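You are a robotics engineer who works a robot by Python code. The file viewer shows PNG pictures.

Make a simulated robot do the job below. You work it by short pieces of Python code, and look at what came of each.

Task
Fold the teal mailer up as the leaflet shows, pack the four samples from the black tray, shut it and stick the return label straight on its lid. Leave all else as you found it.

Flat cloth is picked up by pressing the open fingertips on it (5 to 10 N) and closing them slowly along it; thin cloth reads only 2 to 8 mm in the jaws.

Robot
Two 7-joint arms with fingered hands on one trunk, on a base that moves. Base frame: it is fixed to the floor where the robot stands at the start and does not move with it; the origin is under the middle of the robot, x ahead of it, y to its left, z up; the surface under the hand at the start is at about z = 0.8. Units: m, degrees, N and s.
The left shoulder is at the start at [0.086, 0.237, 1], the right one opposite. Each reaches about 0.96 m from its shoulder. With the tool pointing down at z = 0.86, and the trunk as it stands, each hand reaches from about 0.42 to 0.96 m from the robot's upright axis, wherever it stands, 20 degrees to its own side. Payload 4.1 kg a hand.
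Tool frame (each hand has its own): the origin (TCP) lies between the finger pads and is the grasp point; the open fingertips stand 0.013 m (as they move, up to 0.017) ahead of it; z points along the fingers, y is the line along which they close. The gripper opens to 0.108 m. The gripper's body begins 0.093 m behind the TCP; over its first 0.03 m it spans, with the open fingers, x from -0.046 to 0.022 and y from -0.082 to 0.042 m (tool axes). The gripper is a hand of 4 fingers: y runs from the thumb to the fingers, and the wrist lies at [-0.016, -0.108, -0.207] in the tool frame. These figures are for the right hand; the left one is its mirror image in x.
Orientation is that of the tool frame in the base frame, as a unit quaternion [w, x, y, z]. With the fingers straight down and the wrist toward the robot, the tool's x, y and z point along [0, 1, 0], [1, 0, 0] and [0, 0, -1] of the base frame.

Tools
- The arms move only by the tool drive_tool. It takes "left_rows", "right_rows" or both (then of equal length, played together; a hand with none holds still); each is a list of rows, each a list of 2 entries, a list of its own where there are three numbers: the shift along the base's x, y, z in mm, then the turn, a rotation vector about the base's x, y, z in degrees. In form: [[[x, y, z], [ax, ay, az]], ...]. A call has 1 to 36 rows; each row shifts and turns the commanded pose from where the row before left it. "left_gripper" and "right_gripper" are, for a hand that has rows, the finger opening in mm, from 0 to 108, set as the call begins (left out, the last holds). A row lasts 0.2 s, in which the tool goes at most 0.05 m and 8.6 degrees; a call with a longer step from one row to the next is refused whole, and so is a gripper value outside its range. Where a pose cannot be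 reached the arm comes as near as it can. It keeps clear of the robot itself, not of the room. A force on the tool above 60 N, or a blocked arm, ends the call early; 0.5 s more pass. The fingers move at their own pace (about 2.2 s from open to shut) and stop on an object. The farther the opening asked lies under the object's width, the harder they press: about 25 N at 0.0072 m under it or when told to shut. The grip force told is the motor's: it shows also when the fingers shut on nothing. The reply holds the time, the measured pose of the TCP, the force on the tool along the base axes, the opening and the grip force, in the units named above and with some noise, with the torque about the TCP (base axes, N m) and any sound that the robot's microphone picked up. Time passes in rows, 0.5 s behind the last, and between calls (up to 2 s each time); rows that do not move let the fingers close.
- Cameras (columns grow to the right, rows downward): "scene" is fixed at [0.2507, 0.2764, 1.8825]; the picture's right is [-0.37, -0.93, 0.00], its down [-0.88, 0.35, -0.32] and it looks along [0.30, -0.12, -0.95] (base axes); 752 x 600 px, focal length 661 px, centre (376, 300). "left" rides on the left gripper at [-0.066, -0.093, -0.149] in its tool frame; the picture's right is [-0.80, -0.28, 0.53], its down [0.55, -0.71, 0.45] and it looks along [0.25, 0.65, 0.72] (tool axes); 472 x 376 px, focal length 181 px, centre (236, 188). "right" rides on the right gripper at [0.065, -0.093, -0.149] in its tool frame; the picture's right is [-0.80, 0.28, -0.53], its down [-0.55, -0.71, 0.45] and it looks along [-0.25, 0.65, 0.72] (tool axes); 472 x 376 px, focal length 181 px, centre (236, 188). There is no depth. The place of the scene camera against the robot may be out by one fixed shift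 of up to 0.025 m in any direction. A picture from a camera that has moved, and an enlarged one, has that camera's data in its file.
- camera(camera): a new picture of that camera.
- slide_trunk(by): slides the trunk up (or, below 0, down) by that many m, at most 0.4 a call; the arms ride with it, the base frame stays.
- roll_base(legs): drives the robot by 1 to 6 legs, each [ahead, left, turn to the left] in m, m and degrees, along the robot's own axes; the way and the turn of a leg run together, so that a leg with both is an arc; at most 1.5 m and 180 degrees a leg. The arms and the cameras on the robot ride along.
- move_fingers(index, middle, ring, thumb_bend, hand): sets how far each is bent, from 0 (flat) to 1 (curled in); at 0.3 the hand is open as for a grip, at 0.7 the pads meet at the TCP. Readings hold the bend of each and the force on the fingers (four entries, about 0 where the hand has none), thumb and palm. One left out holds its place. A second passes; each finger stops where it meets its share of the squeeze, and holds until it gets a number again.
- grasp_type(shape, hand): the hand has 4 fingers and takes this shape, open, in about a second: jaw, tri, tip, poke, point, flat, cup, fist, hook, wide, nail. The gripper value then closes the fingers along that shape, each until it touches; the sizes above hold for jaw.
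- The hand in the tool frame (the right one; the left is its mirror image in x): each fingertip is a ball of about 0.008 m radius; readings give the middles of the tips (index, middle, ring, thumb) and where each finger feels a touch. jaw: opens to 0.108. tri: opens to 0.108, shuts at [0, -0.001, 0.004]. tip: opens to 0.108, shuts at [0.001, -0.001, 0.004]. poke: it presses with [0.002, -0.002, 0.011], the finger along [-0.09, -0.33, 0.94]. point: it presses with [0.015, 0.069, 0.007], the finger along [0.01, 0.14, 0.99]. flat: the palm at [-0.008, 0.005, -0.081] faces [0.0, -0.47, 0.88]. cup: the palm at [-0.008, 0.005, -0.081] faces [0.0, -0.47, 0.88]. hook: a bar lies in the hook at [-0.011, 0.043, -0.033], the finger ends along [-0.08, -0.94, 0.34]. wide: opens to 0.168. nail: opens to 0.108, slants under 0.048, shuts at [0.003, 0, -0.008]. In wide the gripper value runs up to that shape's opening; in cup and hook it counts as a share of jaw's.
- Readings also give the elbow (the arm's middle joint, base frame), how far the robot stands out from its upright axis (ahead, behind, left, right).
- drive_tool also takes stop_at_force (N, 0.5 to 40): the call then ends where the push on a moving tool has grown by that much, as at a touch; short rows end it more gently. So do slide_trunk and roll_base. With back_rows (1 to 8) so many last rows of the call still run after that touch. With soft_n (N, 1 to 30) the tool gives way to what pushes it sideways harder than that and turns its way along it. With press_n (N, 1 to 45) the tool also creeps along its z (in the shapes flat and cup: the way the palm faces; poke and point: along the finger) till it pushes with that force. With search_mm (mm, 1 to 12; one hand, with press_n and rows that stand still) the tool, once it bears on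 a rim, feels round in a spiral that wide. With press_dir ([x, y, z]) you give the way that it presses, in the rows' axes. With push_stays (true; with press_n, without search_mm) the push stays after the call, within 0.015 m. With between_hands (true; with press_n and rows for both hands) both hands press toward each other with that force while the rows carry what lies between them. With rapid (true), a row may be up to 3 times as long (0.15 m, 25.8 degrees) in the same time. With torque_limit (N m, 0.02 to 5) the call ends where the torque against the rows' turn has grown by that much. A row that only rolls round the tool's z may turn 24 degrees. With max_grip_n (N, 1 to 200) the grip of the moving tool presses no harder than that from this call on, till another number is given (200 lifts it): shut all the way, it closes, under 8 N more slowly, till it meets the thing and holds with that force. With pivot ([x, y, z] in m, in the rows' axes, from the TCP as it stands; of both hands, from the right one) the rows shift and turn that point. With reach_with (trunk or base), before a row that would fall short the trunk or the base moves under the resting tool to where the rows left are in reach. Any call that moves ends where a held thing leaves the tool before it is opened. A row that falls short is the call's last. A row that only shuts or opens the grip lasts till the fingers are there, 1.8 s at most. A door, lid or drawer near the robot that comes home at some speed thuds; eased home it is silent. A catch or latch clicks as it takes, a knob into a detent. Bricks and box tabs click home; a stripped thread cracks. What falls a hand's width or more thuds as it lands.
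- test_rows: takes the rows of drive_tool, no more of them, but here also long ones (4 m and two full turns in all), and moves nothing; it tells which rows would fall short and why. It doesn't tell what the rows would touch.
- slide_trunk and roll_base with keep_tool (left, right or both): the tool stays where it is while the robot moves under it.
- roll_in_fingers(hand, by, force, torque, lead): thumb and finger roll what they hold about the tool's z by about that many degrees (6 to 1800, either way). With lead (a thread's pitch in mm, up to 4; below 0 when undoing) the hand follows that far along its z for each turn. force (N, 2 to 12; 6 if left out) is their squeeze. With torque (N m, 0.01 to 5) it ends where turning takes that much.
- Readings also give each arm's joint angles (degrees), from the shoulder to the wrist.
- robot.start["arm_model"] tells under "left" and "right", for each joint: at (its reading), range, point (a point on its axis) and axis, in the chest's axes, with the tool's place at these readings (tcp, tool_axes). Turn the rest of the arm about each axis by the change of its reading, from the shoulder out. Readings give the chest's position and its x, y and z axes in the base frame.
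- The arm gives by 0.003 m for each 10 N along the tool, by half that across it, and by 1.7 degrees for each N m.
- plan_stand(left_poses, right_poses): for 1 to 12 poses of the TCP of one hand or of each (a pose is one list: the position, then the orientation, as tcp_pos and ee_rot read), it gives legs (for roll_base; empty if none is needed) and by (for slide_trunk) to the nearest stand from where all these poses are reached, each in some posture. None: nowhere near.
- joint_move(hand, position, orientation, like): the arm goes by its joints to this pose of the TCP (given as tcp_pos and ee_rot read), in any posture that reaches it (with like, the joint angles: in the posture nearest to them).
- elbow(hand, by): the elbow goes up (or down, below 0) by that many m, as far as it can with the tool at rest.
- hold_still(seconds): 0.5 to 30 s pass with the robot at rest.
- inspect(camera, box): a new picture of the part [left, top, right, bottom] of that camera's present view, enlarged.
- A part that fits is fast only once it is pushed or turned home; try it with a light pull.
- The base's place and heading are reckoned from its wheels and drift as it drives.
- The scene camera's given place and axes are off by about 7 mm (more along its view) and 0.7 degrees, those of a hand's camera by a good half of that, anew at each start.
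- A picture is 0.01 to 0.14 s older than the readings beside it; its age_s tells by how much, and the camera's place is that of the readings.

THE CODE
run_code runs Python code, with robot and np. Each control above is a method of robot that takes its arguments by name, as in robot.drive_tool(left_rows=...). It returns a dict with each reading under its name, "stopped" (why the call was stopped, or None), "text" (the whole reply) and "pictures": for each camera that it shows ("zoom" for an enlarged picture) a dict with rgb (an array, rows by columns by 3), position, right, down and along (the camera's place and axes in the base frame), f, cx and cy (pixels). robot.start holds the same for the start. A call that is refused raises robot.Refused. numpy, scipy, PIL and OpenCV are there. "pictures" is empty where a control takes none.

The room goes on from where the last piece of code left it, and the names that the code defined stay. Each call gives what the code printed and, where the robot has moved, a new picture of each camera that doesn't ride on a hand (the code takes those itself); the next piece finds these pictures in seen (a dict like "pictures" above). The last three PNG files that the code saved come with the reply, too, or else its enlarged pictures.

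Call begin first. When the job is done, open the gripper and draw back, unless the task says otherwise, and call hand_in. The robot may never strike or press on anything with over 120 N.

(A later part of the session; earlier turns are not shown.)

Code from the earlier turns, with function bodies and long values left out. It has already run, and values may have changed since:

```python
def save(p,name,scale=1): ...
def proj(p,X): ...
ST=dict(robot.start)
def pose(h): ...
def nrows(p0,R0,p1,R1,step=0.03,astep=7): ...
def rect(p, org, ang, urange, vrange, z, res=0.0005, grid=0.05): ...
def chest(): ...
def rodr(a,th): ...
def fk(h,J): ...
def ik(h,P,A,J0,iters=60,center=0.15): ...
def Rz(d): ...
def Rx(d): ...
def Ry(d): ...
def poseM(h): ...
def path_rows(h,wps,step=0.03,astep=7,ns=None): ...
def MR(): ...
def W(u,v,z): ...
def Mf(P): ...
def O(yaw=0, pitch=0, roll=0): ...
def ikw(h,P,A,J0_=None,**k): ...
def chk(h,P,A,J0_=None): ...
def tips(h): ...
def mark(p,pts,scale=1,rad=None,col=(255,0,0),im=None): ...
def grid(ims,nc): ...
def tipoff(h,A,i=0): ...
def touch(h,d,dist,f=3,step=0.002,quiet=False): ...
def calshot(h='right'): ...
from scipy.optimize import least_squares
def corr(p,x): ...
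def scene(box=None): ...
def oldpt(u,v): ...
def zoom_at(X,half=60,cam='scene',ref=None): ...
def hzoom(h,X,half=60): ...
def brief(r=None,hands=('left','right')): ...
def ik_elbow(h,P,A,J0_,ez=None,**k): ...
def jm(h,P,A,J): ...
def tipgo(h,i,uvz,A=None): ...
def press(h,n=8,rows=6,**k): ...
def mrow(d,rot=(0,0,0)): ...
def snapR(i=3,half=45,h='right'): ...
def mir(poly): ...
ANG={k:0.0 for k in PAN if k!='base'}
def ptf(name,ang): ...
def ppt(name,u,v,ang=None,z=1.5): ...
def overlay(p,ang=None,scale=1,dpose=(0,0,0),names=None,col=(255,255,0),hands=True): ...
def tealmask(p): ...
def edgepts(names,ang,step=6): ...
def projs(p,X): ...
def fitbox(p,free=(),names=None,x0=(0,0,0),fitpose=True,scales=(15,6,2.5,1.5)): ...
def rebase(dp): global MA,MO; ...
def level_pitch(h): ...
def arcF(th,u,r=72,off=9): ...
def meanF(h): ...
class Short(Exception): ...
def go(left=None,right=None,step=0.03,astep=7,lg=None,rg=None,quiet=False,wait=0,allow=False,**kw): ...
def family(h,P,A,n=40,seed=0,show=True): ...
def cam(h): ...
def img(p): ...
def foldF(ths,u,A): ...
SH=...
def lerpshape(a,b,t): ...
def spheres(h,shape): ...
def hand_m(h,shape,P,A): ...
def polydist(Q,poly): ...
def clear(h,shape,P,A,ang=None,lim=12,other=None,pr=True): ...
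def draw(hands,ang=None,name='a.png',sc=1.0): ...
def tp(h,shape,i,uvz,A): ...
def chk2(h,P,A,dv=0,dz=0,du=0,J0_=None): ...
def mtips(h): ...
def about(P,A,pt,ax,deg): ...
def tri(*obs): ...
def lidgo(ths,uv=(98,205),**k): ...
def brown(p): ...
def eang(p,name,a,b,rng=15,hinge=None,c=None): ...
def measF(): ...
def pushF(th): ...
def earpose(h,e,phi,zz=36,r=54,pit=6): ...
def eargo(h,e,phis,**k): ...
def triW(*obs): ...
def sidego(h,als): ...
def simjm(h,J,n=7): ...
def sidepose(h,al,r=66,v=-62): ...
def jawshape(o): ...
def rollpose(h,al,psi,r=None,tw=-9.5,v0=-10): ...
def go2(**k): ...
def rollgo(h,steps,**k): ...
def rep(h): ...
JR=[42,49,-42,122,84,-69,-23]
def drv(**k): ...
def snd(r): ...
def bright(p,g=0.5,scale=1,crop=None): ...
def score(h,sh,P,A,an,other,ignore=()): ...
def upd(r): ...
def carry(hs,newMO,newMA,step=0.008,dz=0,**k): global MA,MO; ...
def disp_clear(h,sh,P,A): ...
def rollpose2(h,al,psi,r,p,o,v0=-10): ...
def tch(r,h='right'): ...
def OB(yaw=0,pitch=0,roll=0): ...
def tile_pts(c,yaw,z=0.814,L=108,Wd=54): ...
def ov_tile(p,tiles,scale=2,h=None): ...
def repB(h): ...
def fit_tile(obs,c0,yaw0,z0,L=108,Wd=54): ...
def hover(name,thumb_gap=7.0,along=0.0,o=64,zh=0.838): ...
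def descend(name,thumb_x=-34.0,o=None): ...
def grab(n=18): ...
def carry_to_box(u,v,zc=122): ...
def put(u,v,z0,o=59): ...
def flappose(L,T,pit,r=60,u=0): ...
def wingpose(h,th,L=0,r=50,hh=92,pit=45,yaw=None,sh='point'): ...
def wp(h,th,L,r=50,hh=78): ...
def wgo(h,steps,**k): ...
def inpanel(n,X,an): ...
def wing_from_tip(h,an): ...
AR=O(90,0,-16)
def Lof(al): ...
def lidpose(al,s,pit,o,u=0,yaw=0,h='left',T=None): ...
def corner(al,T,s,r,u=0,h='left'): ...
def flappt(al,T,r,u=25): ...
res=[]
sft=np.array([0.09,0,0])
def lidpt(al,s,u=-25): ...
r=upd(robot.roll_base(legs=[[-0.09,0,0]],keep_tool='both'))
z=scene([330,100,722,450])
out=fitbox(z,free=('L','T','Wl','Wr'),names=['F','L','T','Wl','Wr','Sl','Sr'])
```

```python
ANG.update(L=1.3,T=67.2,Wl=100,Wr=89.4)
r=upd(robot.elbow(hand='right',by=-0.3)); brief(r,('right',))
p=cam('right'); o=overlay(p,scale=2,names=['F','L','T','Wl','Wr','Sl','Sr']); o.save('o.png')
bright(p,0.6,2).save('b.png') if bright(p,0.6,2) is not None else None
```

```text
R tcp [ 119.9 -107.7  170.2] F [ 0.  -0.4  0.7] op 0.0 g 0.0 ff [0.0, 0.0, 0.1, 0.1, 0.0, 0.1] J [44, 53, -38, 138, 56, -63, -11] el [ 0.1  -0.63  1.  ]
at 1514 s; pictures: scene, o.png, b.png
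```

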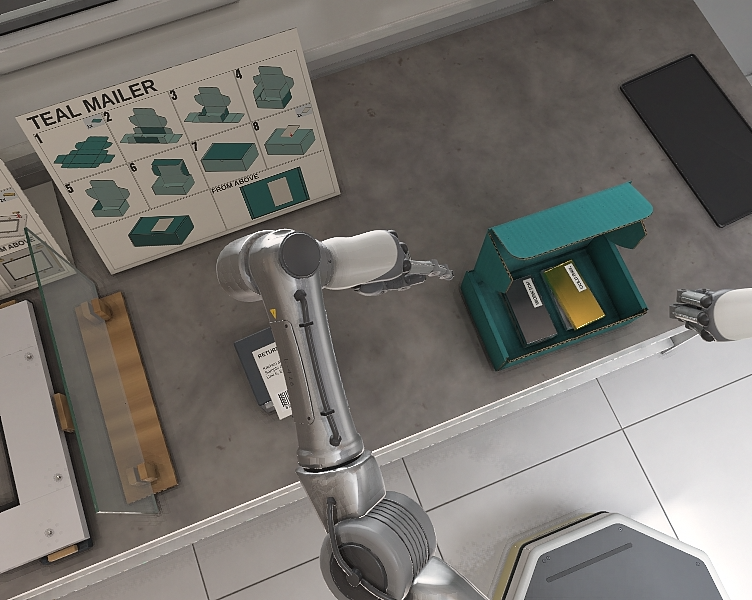

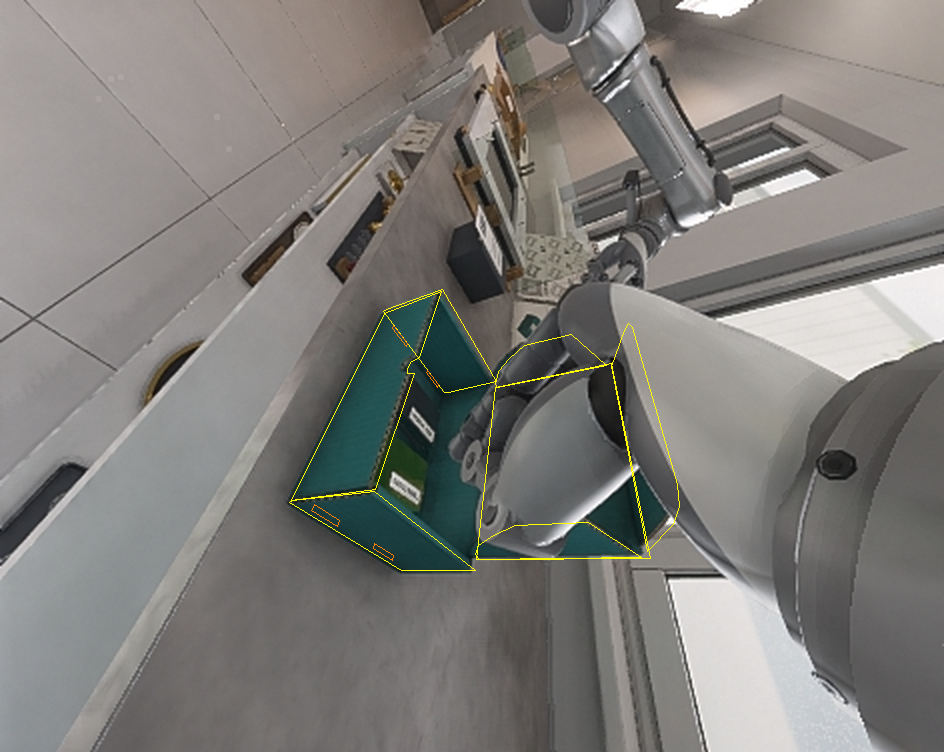

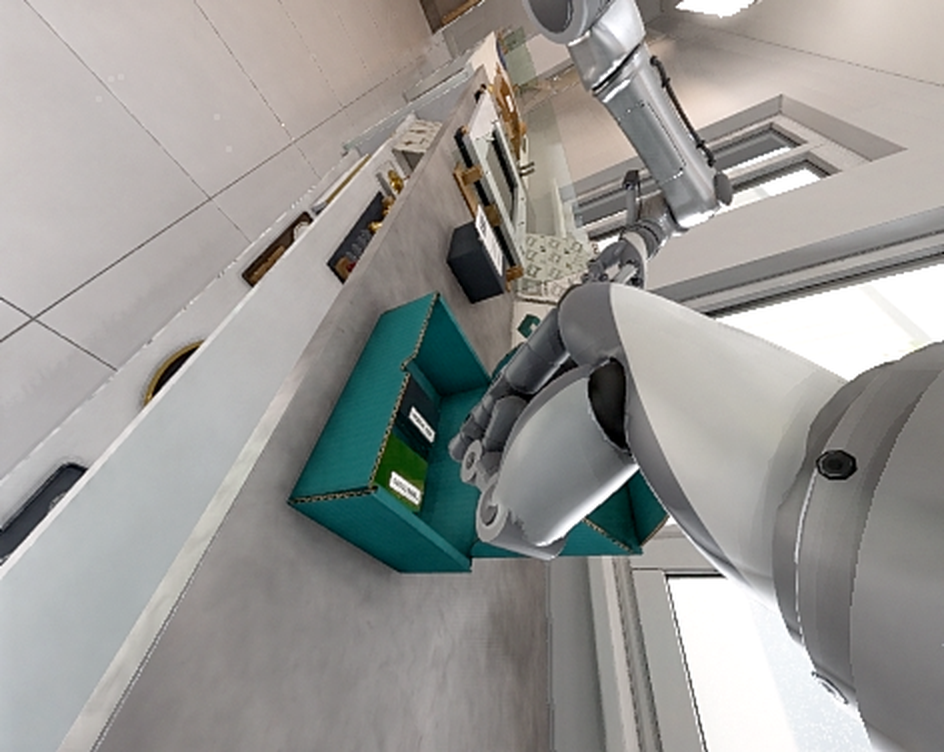

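```python
ARp=O(82,16,-42)
TR=tipgo('right',0,(40,-93,68),ARp)
clear('right','poke',*TR,lim=40); chk('right',*TR)
wayR=[tipgo('right',0,(70,-115,110),ARp),TR]
wayL=[tipgo('left',0,(-145,40,235),O(-82,14,0)),tipgo('left',0,(-138,108,235),O(-78,12,0)),tipgo('left',0,(-80,112,230),O(-82,12,0)),tipgo('left',0,(-25,106,210),O(-88,12,-5))]
for T in wayL:
    clear('left','point',*T,lim=25); chk('left',*T)
```

```text
right {'F:itip': 6, 'F:r': 36, 'F:m': 29, 'F:t': 31, 'F:i': 9}
right J [ 37  43 -57 128  24 -45 -12] err 0.0000 margin 16 elbow [ 0.09 -0.59  0.93] wrist [ 193. -217.  207.]
left {}
left J [ 65  52 -31  72 112 -84 -51] err 0.0000 margin 31 elbow [0.18 0.33 1.1 ] wrist [-372.   39.  392.]
left {}
left J [ 74  43 -34  52 106 -86 -57] err 0.0000 margin 29 elbow [0.23 0.27 1.13] wrist [-359.   93.  399.]
left {'L:itip': 20, 'L:ttip': 25, 'L:i': 20, 'T:itip': 20, 'T:i': 20}
left J [ 77  37 -35  48 105 -86 -59] err 0.0000 margin 29 elbow [0.24 0.23 1.14] wrist [-302.  112.  394.]
left {'L:itip': 14, 'L:ttip': 18, 'L:t': 17, 'L:i': 15, 'T:itip': 23, 'T:ttip': 18, 'T:t': 17, 'T:i': 15, 'Wl:t': 21}
left J [ 86  23 -24  21  92 -95 -71] err 0.0023 margin 19 elbow [0.26 0.12 1.17] wrist [-246.  141.  371.]
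at 1514 s; pictures: none, as the robot has not moved
```

```python
ALp=O(-83,12,0)
wayL[-1]=tipgo('left',0,(-25,102,214),ALp)
clear('left','point',*wayL[-1],lim=25); chk('left',*wayL[-1])
go2(left=wayL,right=wayR,step=0.015,quiet=True,wait=2)
print(mtips('left')[0],mtips('right')[0],ST['left_joint angles'],ST['right_joint angles'],ST['right_elbow'],meanF('left'),meanF('right'))
z=scene([330,100,722,450])
p=cam('right'); overlay(p,scale=2,names=['F','L','T','Wl','Wr','Sl','Sr']).save('o.png'); save(z,'z.png')
```

```text
left {'L:itip': 11, 'L:ttip': 10, 'L:t': 6, 'L:i': 9, 'T:itip': 17, 'T:ttip': 10, 'T:t': 6, 'T:i': 9, 'Wl:t': 14}
left J [ 75  35 -36  55 103 -82 -53] err 0.0000 margin 33 elbow [0.24 0.22 1.11] wrist [-247.  106.  378.]
[-26.7 101.8 214.9] [ 41.9 -94.5  68. ] [73.7, 34.6, -34.0, 58.1, 100.9, -82.5, -51.3] [32.5, 38.0, -50.1, 129.0, 26.6, -50.7, -21.0] [0.0713, -0.5669, 0.8955] [ 0.0142  0.1507 -0.06  ] [-0.1387 -0.0354  0.06  ]
at 1518 s; pictures: scene, o.png, z.png
```

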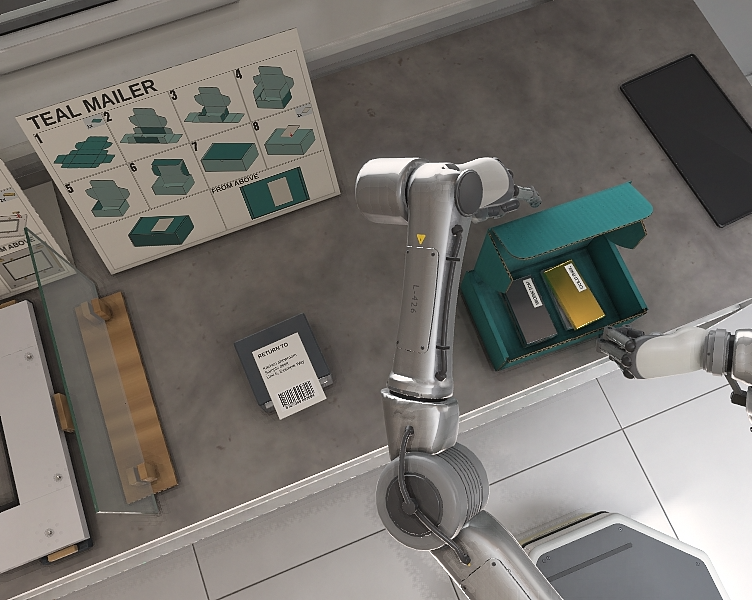

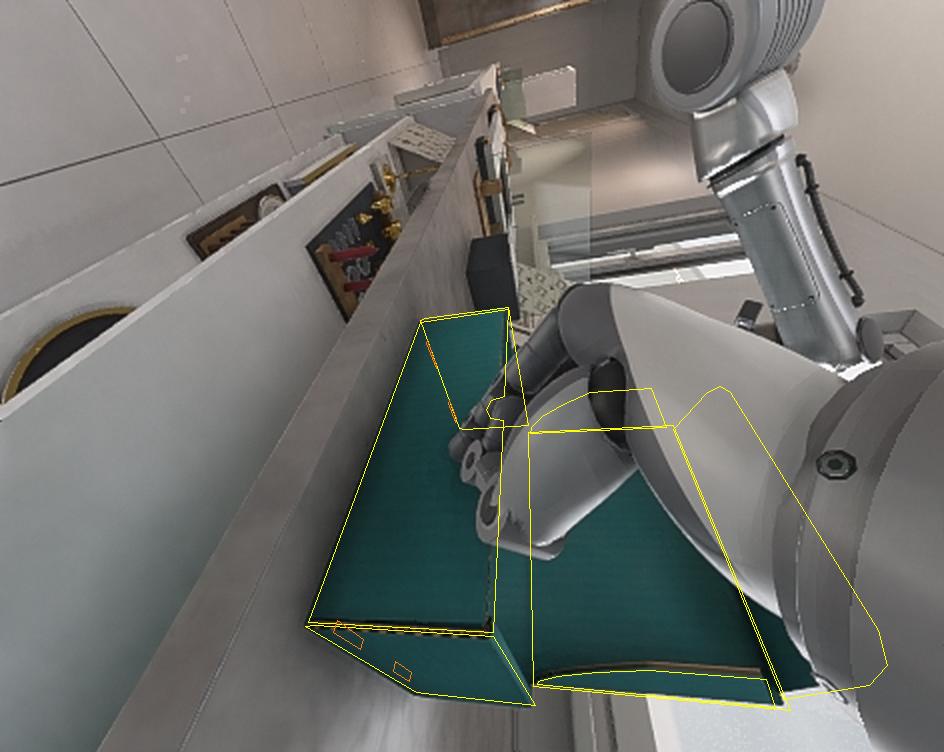

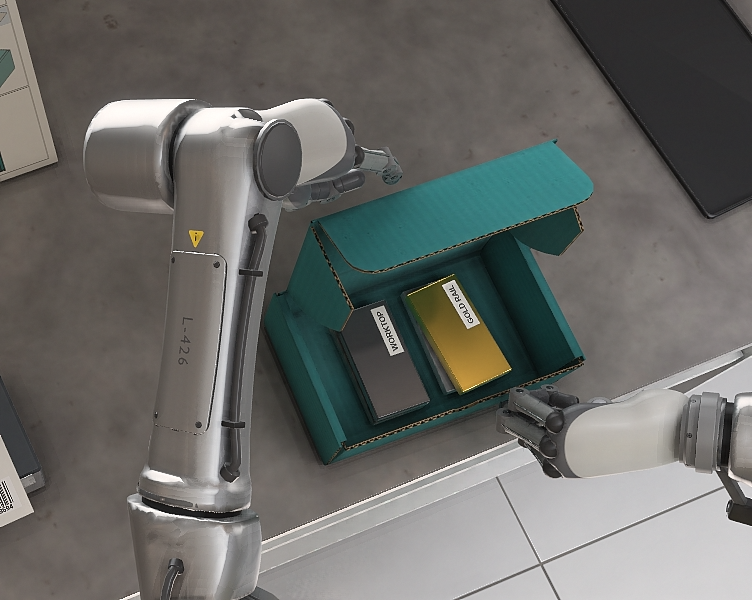

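```python
def lidgo(steps,A=None,lim=8,u=-25):
    for al,s in steps:
        X,an=lidpt(al,s,u); go2(left=tipgo('left',0,X,ALp if A is None else A),step=0.005,astep=3,wait=2,quiet=True)
        F=meanF('left'); print(al,s,X.round(),mtips('left')[0],F.round(1),ST['left_finger forces'],'R',ST['right_finger forces'][0])
        if np.linalg.norm(F)>lim: break
    return an
an=lidgo([(90,132),(82,130),(74,127),(66,123),(60,120)])
z=scene([330,100,722,450]); ANG['L']=an['L']
out=fitbox(z,free=('L','T','Wl','Wr'),names=['F','L','T','Wl','Wr','Sl','Sr']); print(out, 'alpha',180-ANG['B']-out[3])
p=cam('right'); bright(p,0.6,2).save('b.png'); save(z,'z.png')
```

```text
90 132 [-25.  89. 214.] [-25.6  88.9 214.3] [ 0.3 -0.   0.1] [0.0, 0.0, 0.1, 0.0, 0.1, 0.0] R 0.0
82 130 [-25.  71. 212.] [-24.6  69.9 213.1] [-0.5  0.8  0.1] [0.0, 0.0, 0.0, 0.1, 0.0, 0.0] R 0.1
74 127 [-25.  54. 207.] [-24.4  57.2 204.5] [0.  1.  0.7] [1.2, 0.0, 0.1, 0.0, 0.1, 0.0] R 0.0
66 123 [-25.  38. 198.] [-22.5  36.  199.6] [0.2 1.2 0.7] [2.0, 0.0, 0.0, 0.0, 0.1, 0.0] R 0.1
60 120 [-25.  28. 191.] [-24.4  26.2 191. ] [-0.   1.8  2.1] [2.0, 0.0, 0.0, 0.0, 0.1, 0.1] R 0.0
[  1.91    -0.4427   0.3108  30.7242  63.9313 109.211   65.2092] alpha 61.775842690428114
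at 1524 s; pictures: scene, b.png, z.png
```

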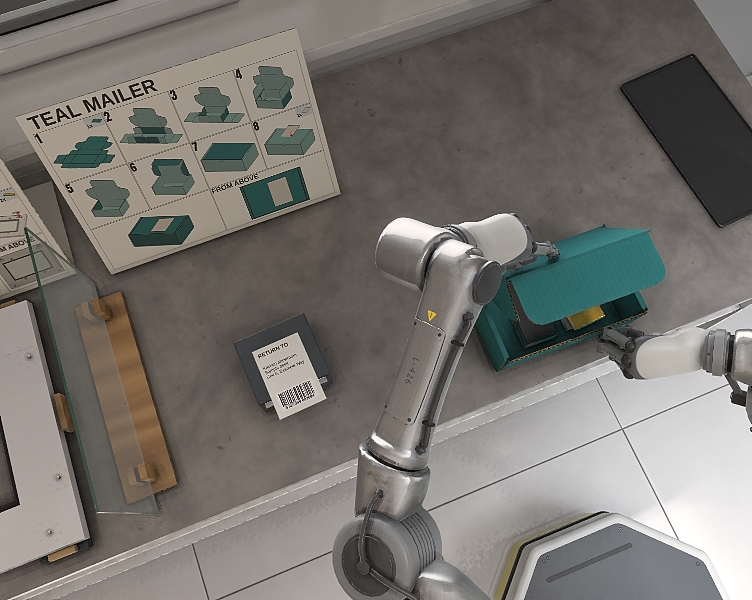

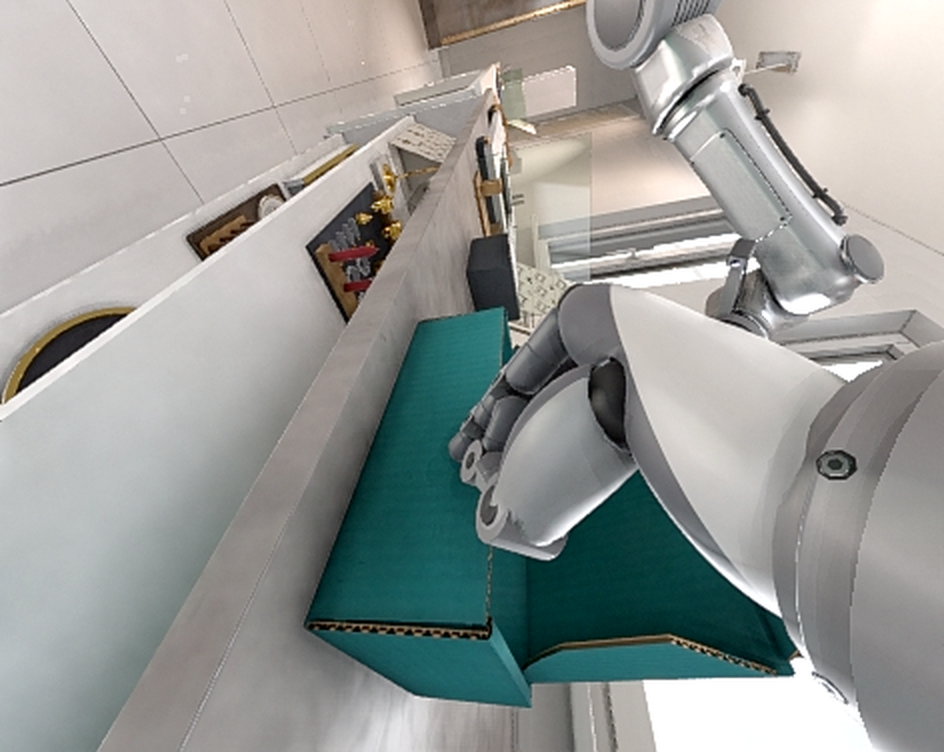

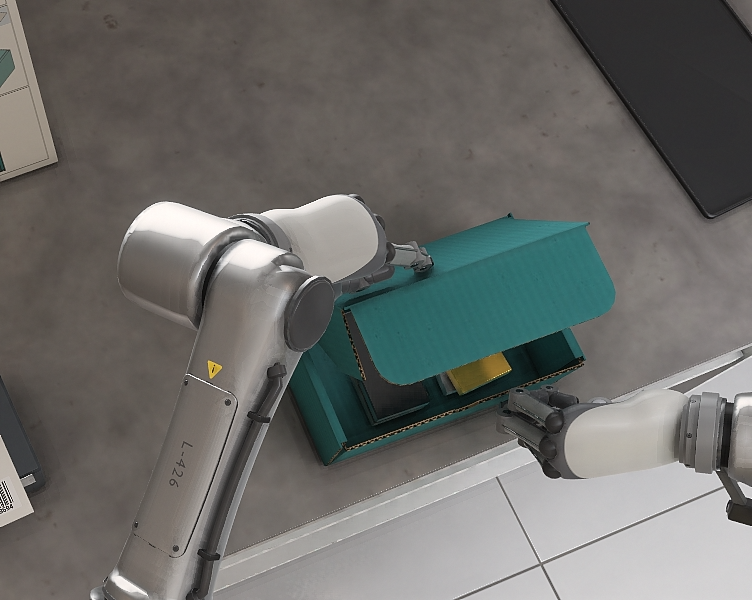

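```python
ANG['T']=65
P_,A_=np.array(ST['right_tcp_pos']),pose('right')[1].as_matrix()
for al in (55,48,42,37): clear('right','poke',P_,A_,ang={'L':Lof(al)},lim=30)
an=lidgo([(55,114),(50,108),(46,102)])
z=scene([330,100,722,450]); ANG['L']=an['L']
out=fitbox(z,free=('L','T'),names=['F','L','T','Sl','Sr']); print(out, 'alpha',180-ANG['B']-out[3])
p=cam('right'); bright(p,0.6,2).save('b.png'); save(z,'z.png')
```

```text
right {'F:itip': 7, 'F:i': 11}
right {'F:itip': 7, 'F:i': 11, 'T:r': 25}
right {'F:itip': 7, 'F:i': 11, 'T:r': 7, 'T:m': 26, 'T:rtip': 18}
right {'F:itip': 7, 'F:i': 11, 'T:r': -5, 'T:m': 11, 'T:mtip': 20, 'T:rtip': 2}
55 114 [-25.  22. 181.] [-28.5  24.2 178.9] [0.6 2.  2. ] [2.5, 0.0, 0.1, 0.1, 0.0, 0.0] R 0.1
50 108 [-25.  18. 171.] [-22.7  18.3 172. ] [-1.5  2.   1.1] [1.9, 0.0, 0.1, 0.0, 0.1, 0.0] R 0.0
46 102 [-25.  16. 162.] [-23.6  15.  162.1] [0.5 1.5 2.2] [2.2, 0.0, 0.1, 0.1, 0.1, 0.1] R 0.0
[ 7.0236 -0.7975  0.2609 47.9372 64.002 ] alpha 44.56275835425328
at 1529 s; pictures: scene, b.png, z.png
```

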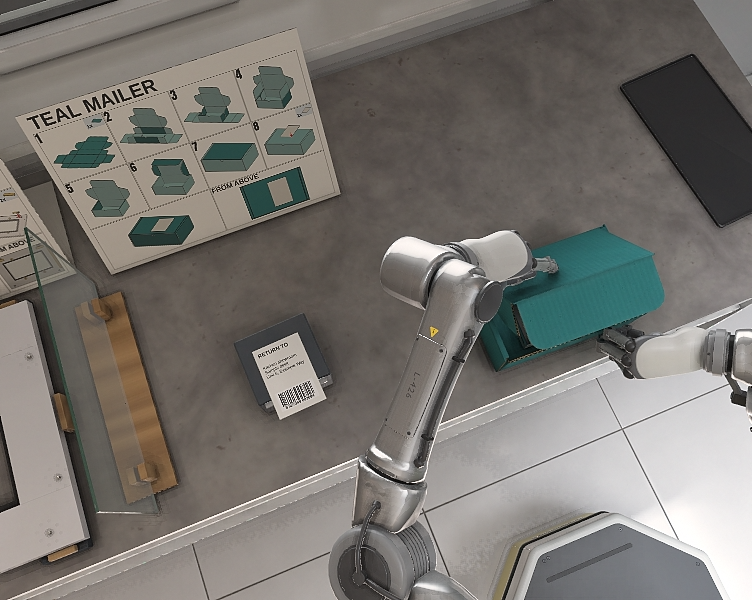

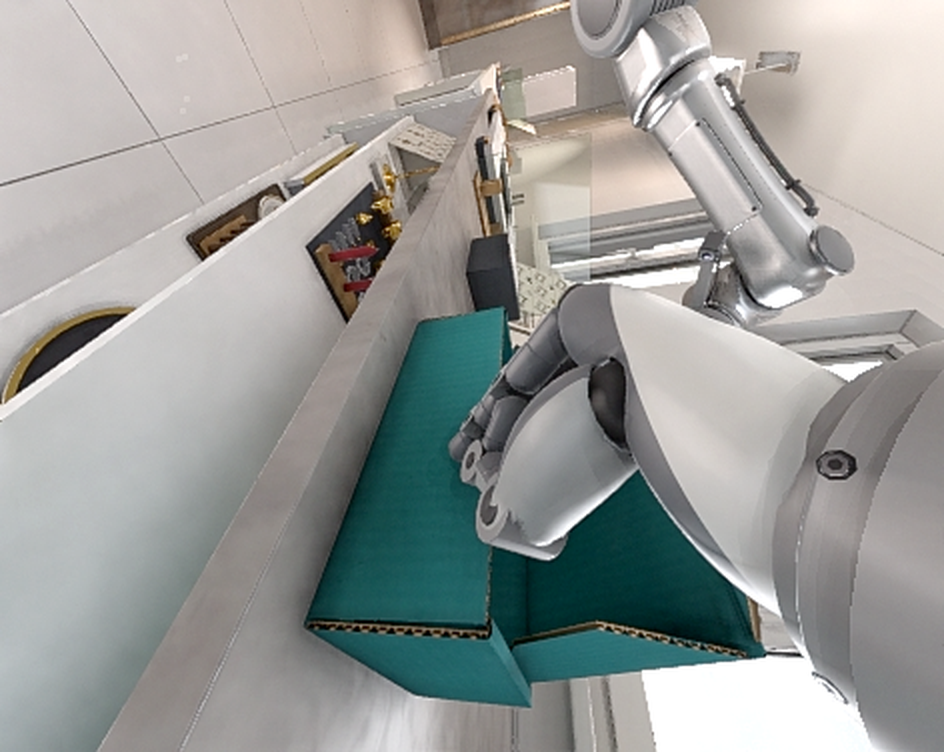

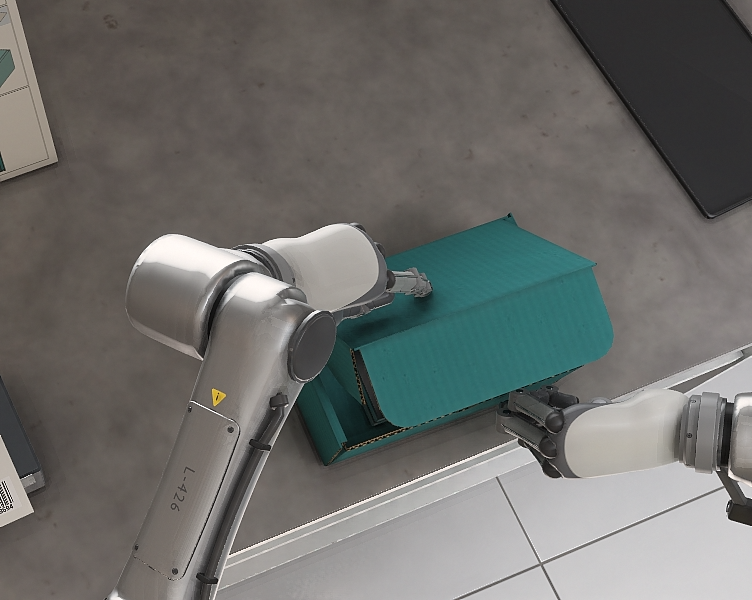

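```python
ANG['L']=Lof(45)
way=[tipgo('right',0,p_,ARp) for p_ in [(30,-120,85),(22,-128,130),(20,-122,165)]]
for T in way: clear('right','poke',*T,lim=20,other=('left','point',np.array(ST['left_tcp_pos']),pose('left')[1].as_matrix())); chk('right',*T)
go2(right=way,step=0.012,quiet=True,wait=1)
print(mtips('right')[0],ST['right_joint angles'],ST['right_elbow'])
an=lidgo([(42,93),(39,84)])
z=scene([330,100,722,450]); ANG['L']=an['L']
out=fitbox(z,free=('L','T'),names=['F','L','T'],fitpose=False); print(out[3:], 'alpha',180-ANG['B']-out[3])
ANG.update(L=out[3],T=out[4])
p=cam('right'); overlay(p,scale=2,names=['F','L','T','Wr','Sr']).save('b.png'); overlay(z,names=['F','L','T']).save('o.png')
pl=cam('left'); overlay(pl,scale=2,names=['F','L','T','Wl','Sl']).save('l.png')
```

```text
right {'other:r/itip': 130}
right J [ 40  44 -61 133  19 -48  -5] err 0.0000 margin 11 elbow [ 0.1  -0.59  0.94] wrist [ 183. -244.  224.]
right {'other:r/i': 135}
right J [ 47  46 -62 136  21 -52   1] err 0.0000 margin 8 elbow [ 0.13 -0.59  0.98] wrist [ 175. -252.  269.]
right {'T:itip': 16, 'T:i': 20, 'other:itip/itip': 127}
right J [ 52  48 -61 137  26 -54   3] err 0.0000 margin 7 elbow [ 0.14 -0.59  1.01] wrist [ 173. -246.  304.]
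[  18.9 -118.7  165.4] [42.0, 35.7, -46.6, 137.7, 30.6, -65.6, -12.1] [0.1243, -0.5384, 0.9232]
42 93 [-25.  17. 151.] [-22.7  18.4 153.9] [-0.4  0.7  1.8] [1.5, 0.0, 0.1, 0.0, 0.0, 0.0] R 0.0
39 84 [-25.  20. 142.] [-26.5  18.  140.7] [0.4 0.9 3. ] [2.6, 0.0, 0.0, 0.0, 0.1, 0.0] R 0.0
[52.3575 57.0332] alpha 40.14250289481671
at 1533 s; pictures: scene, b.png, o.png, l.png
```

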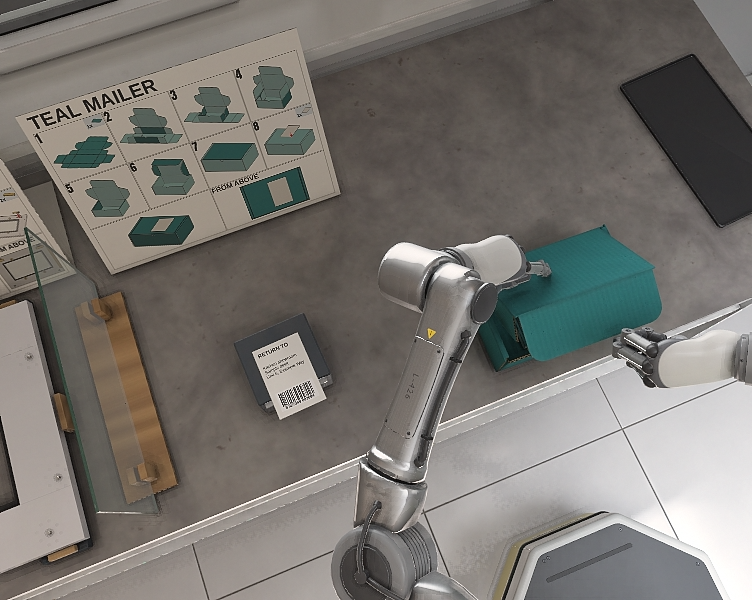

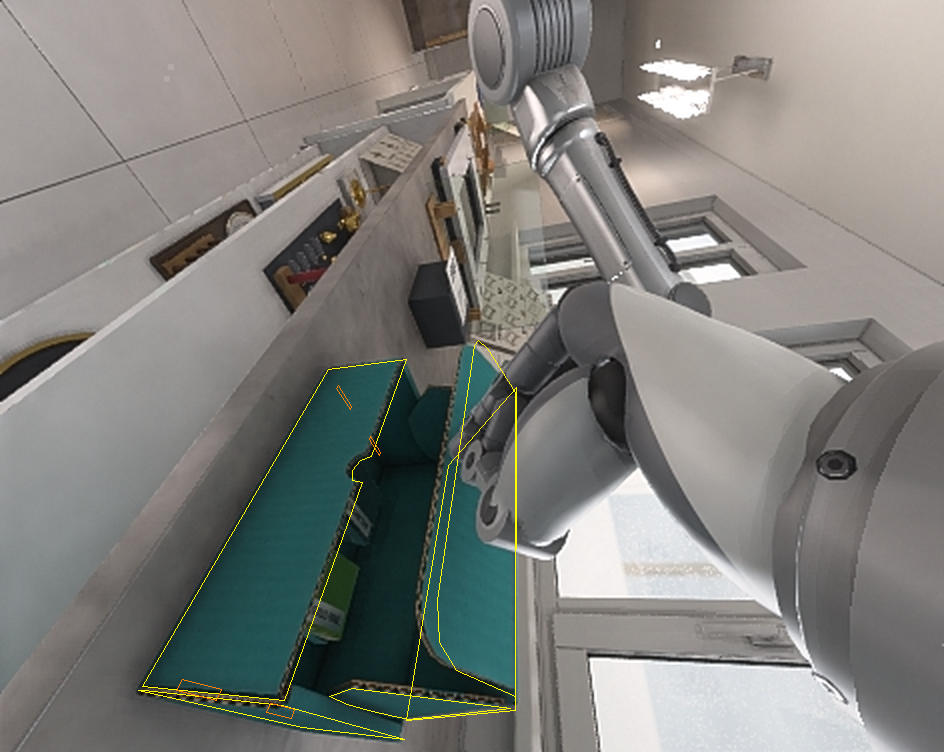

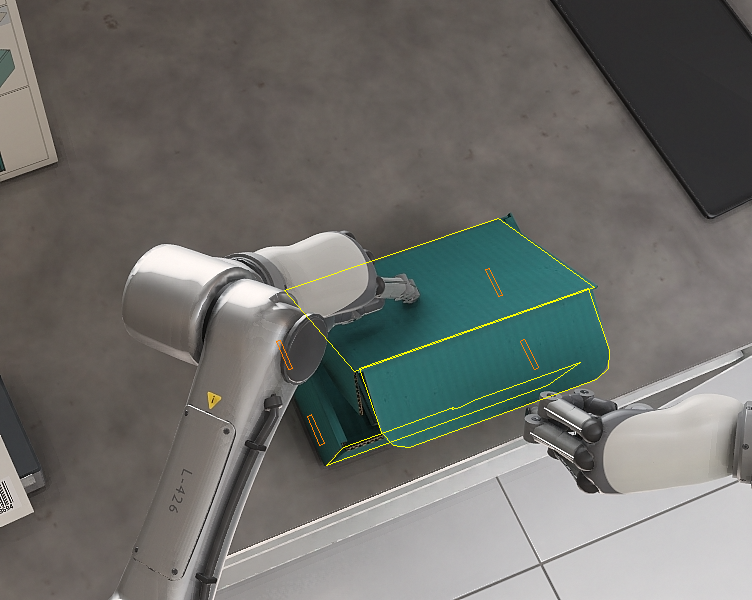

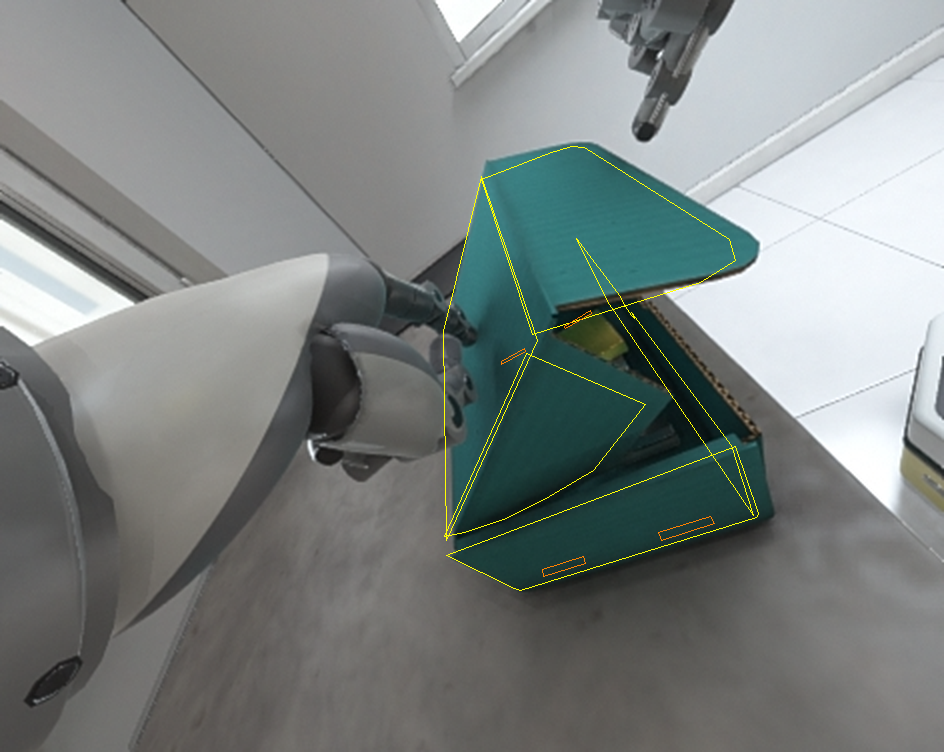

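```python
def flapgo(steps,lim=10,u=15):
    for al,T_,r_ in steps:
        X,an=flappt(al,T_,r_,u); go2(right=tipgo('right',0,X,ARp),step=0.005,astep=3,wait=2,quiet=True)
        F=meanF('right'); print(al,T_,X.round(),mtips('right')[0],F.round(1),ST['right_finger forces'],'L',mtips('left')[0],ST['left_finger forces'][0])
        if np.linalg.norm(F)>lim: break
    return an
def look3():
    global z,pl,p
    z=scene([330,100,722,450]); pl=cam('left'); p=cam('right')
    a=bright(pl,0.6,3,(180,20,430,310)); a.save('l.png'); bright(p,0.6,2).save('b.png'); save(z,'z.png')
an=flapgo([(39,62,60),(39,72,60),(39,82,60),(39,92,60)])
look3()
```

```text
39 62 [ 15. -95. 162.] [ 13.9 -96.6 161.1] [-0.  -0.1  0.3] [0.3, 0.0, 0.0, 0.1, 0.0, 0.1] L [-29.2  18.5 140. ] 1.4
39 72 [ 15. -92. 152.] [ 14.8 -91.  152.5] [ 0.2 -0.9  1. ] [1.2, 0.1, 0.0, 0.1, 0.1, 0.0] L [-28.3  18.  139.8] 1.4
39 82 [ 15. -87. 142.] [ 17.4 -86.6 142. ] [-0.7 -1.2  1.3] [1.4, 0.0, 0.1, 0.1, 0.0, 0.1] L [-28.6  17.4 141. ] 0.0
39 92 [ 15. -80. 134.] [ 15.6 -79.7 133.9] [ 1.2 -2.6  1.8] [2.1, 0.0, 0.0, 0.1, 0.0, 0.0] L [-28.3  17.4 141.2] 0.0
at 1539 s; pictures: scene, l.png, b.png, z.png
```

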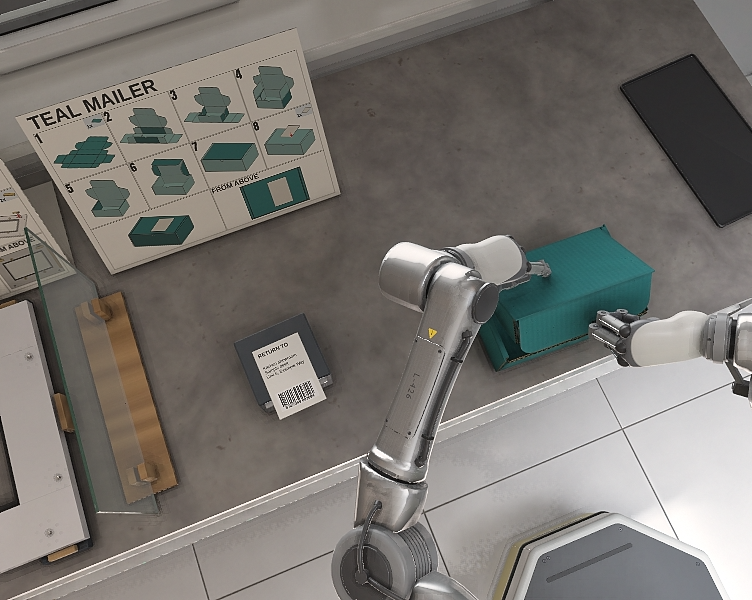

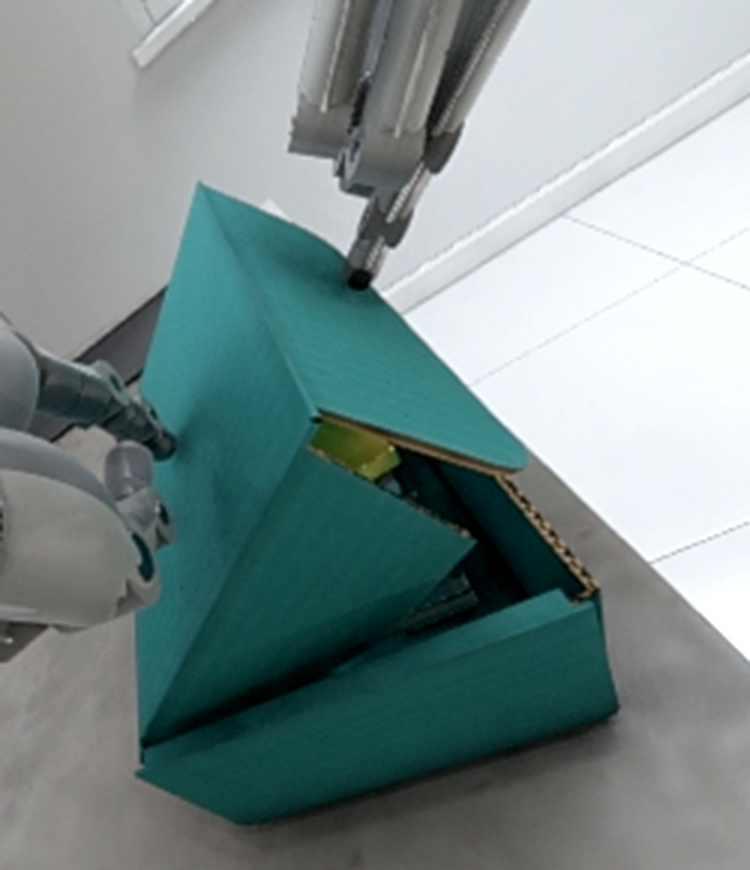

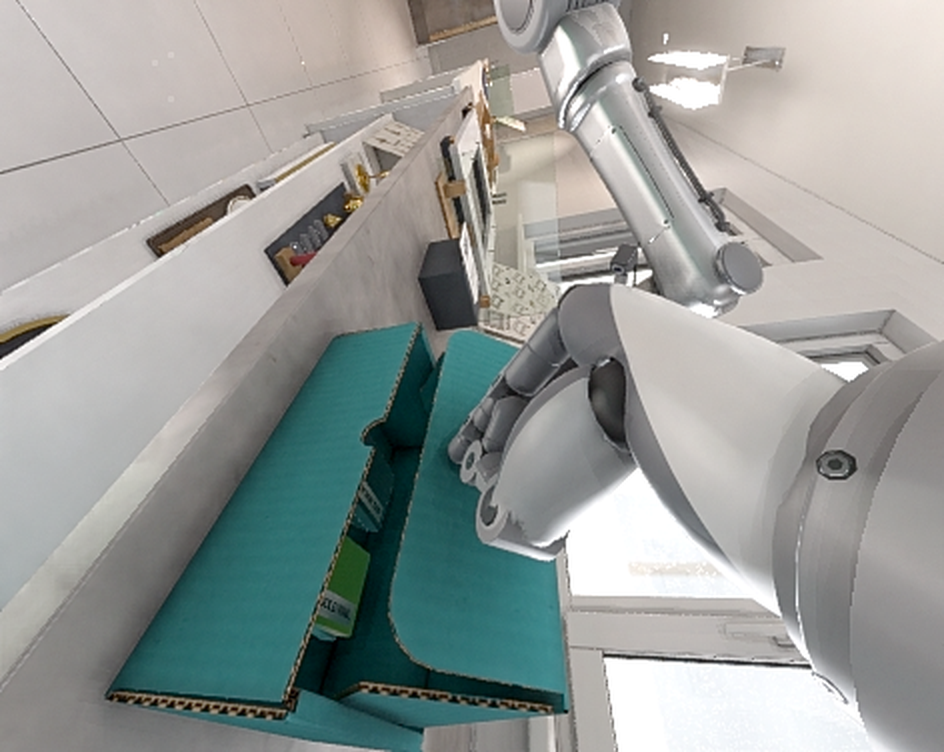

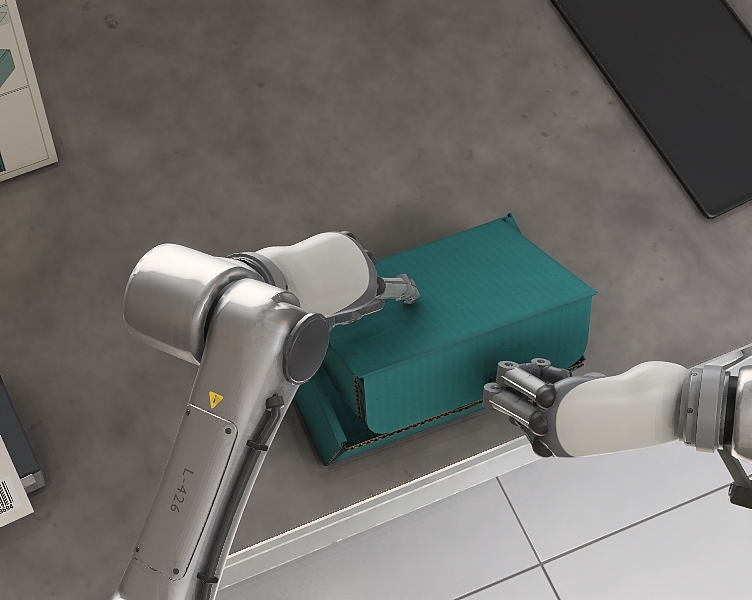

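```python
def both(steps,lim=11,u=15):
    for al,s,T_,r_ in steps:
        XL,an=lidpt(al,s); X,an=flappt(al,T_,r_,u)
        go2(left=tipgo('left',0,XL,ALp),right=tipgo('right',0,X,ARp),step=0.004,astep=3,wait=2,quiet=True)
        F=meanF('right'); FL=meanF('left'); print(al,T_,'R',X.round(),mtips('right')[0],F.round(1),ST['right_finger forces'][0],'L',XL.round(),mtips('left')[0],FL.round(1),ST['left_finger forces'][0])
        if max(np.linalg.norm(F),np.linalg.norm(FL))>lim: break
    return an
an=lidgo([(36.5,70)])
an=both([(36,68,98,58),(35,68,106,56)])
look3()
ANG.update(L=an['L'],T=102)
out=fitbox(z,free=('L','T'),names=['F','L','T'],fitpose=False); print(out[3:], 'alpha',180-ANG['B']-out[3])
```

```text
36.5 70 [-25.  29. 131.] [-24.5  30.  131.4] [ 0.2  0.1 -0.1] [0.1, 0.0, 0.0, 0.0, 0.0, 0.0] R 2.0
36 98 R [ 15. -76. 124.] [ 18.1 -76.5 122.4] [-0.3 -2.   1.2] 2.9 L [-25.  30. 130.] [-24.   30.4 128.4] [0.4 0.4 0.1] 0.0
35 106 R [ 15. -70. 118.] [ 15.5 -72.2 118.4] [ 0.3 -2.1  1.3] 2.6 L [-25.  29. 129.] [-26.1  29.4 129.8] [0.1 0.2 0.5] 0.7
[102.4592  79.0515] alpha -9.959230811438132
at 1543 s; pictures: scene, l.png, b.png, z.png
```

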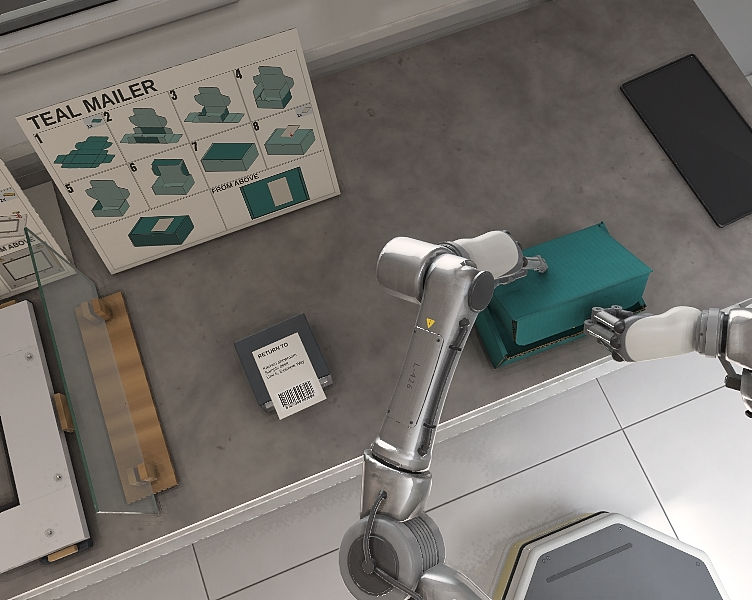

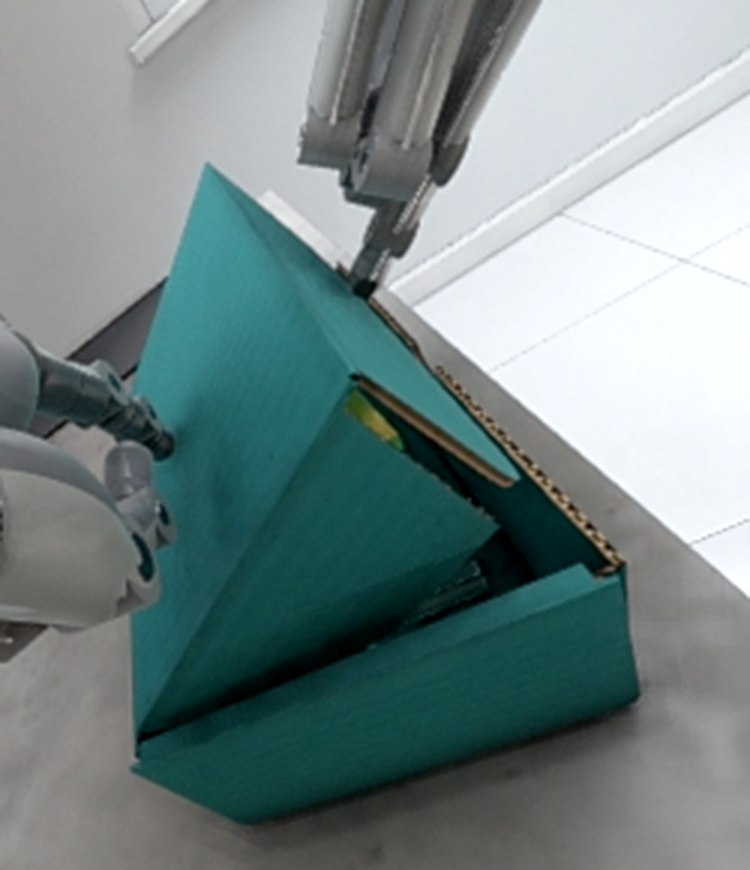

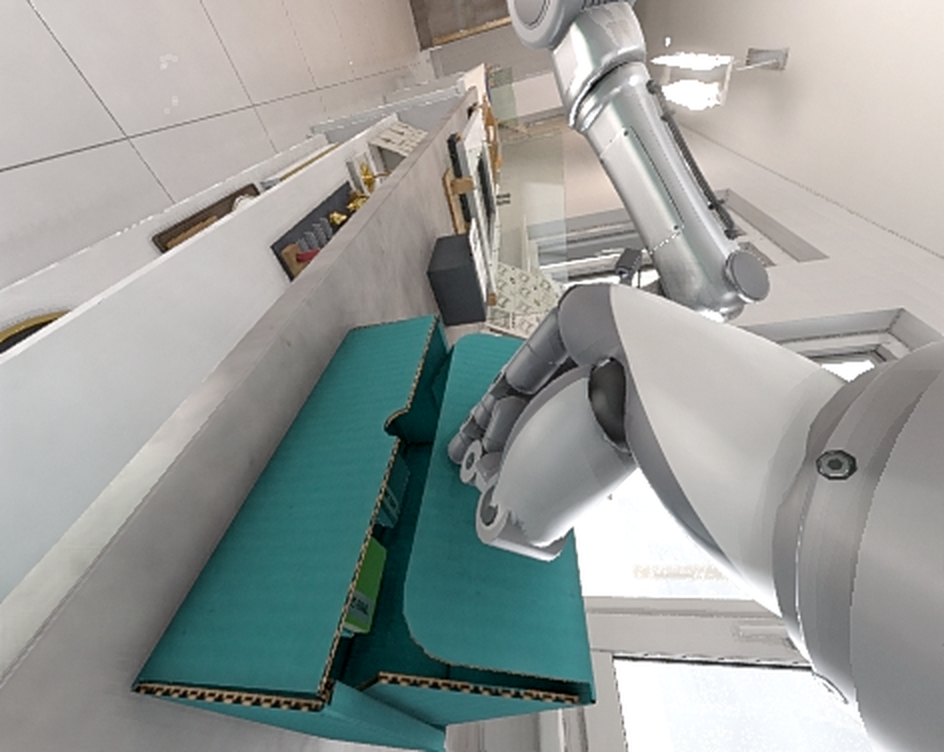

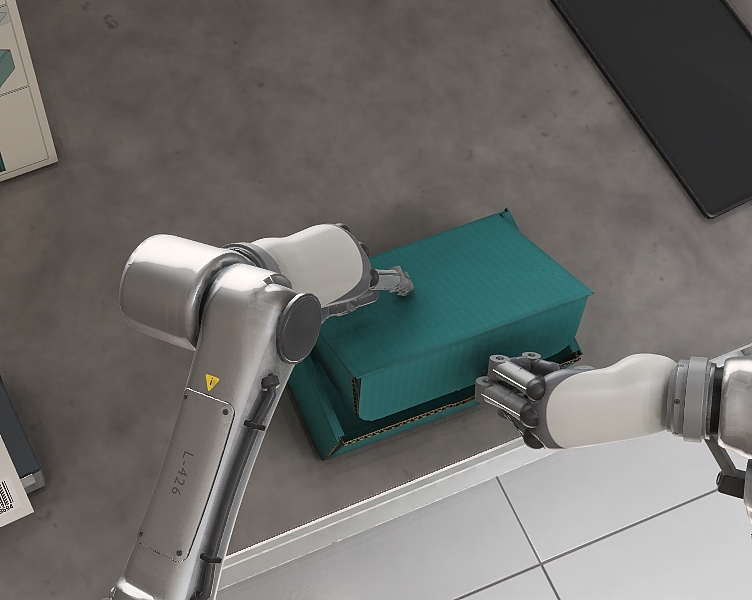

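```python
ANG.update(L=Lof(35),T=100)
def fitpts(p,obs,free=('L','T'),x0=(0,0,0)):
    def rs(x):
        an={**ANG,**dict(zip(free,x[3:]))}; out=[]
        for (n,u,v,zz),px in obs:
            Q=Rz(x[2])@ppt(n,u,v,an,z=zz)+[x[0],x[1],0]; out+=list(np.array(proj(p,W(*Q)))[:2]-px)
        return np.array(out)
    s=least_squares(rs,np.r_[x0,[ANG[f] for f in free]].astype(float)); print(s.x.round(1),s.fun.round(1)); return s.x
x=fitpts(z,[(('F',-118,-76.5,0),(322,460)),(('F',118,-158,0),(582,354)),(('B',118,157.5,0),(507,208)),(('L',110,307.5,0),(594,292)),(('L',-110,307.5,0),(353,377)),(('T',-99,377,0),(362,418))])
out=fitbox(z,free=('L','T'),names=['F','L','T'],x0=x[:3],scales=(2.5,1.5)); print(out, 'alpha',180-ANG['B']-out[3])
an={**ANG,'L':x[3],'T':x[4]}
overlay(z,an,scale=2,dpose=x[:3],names=['F','L','T']).crop((500,350,1300,1000)).save('o.png')
```

```text
[  2.7   7.5  -0.4  58.9 104.6] [ 4.  -1.2 -1.1  3.5 -2.1 -1.8 -1.8  1.6  1.4 -2.  -0.2  0.1]
[  3.5668   5.0063  -0.0155  57.4118 102.7034] alpha 35.08817737148985
at 1543 s; pictures: o.png
```

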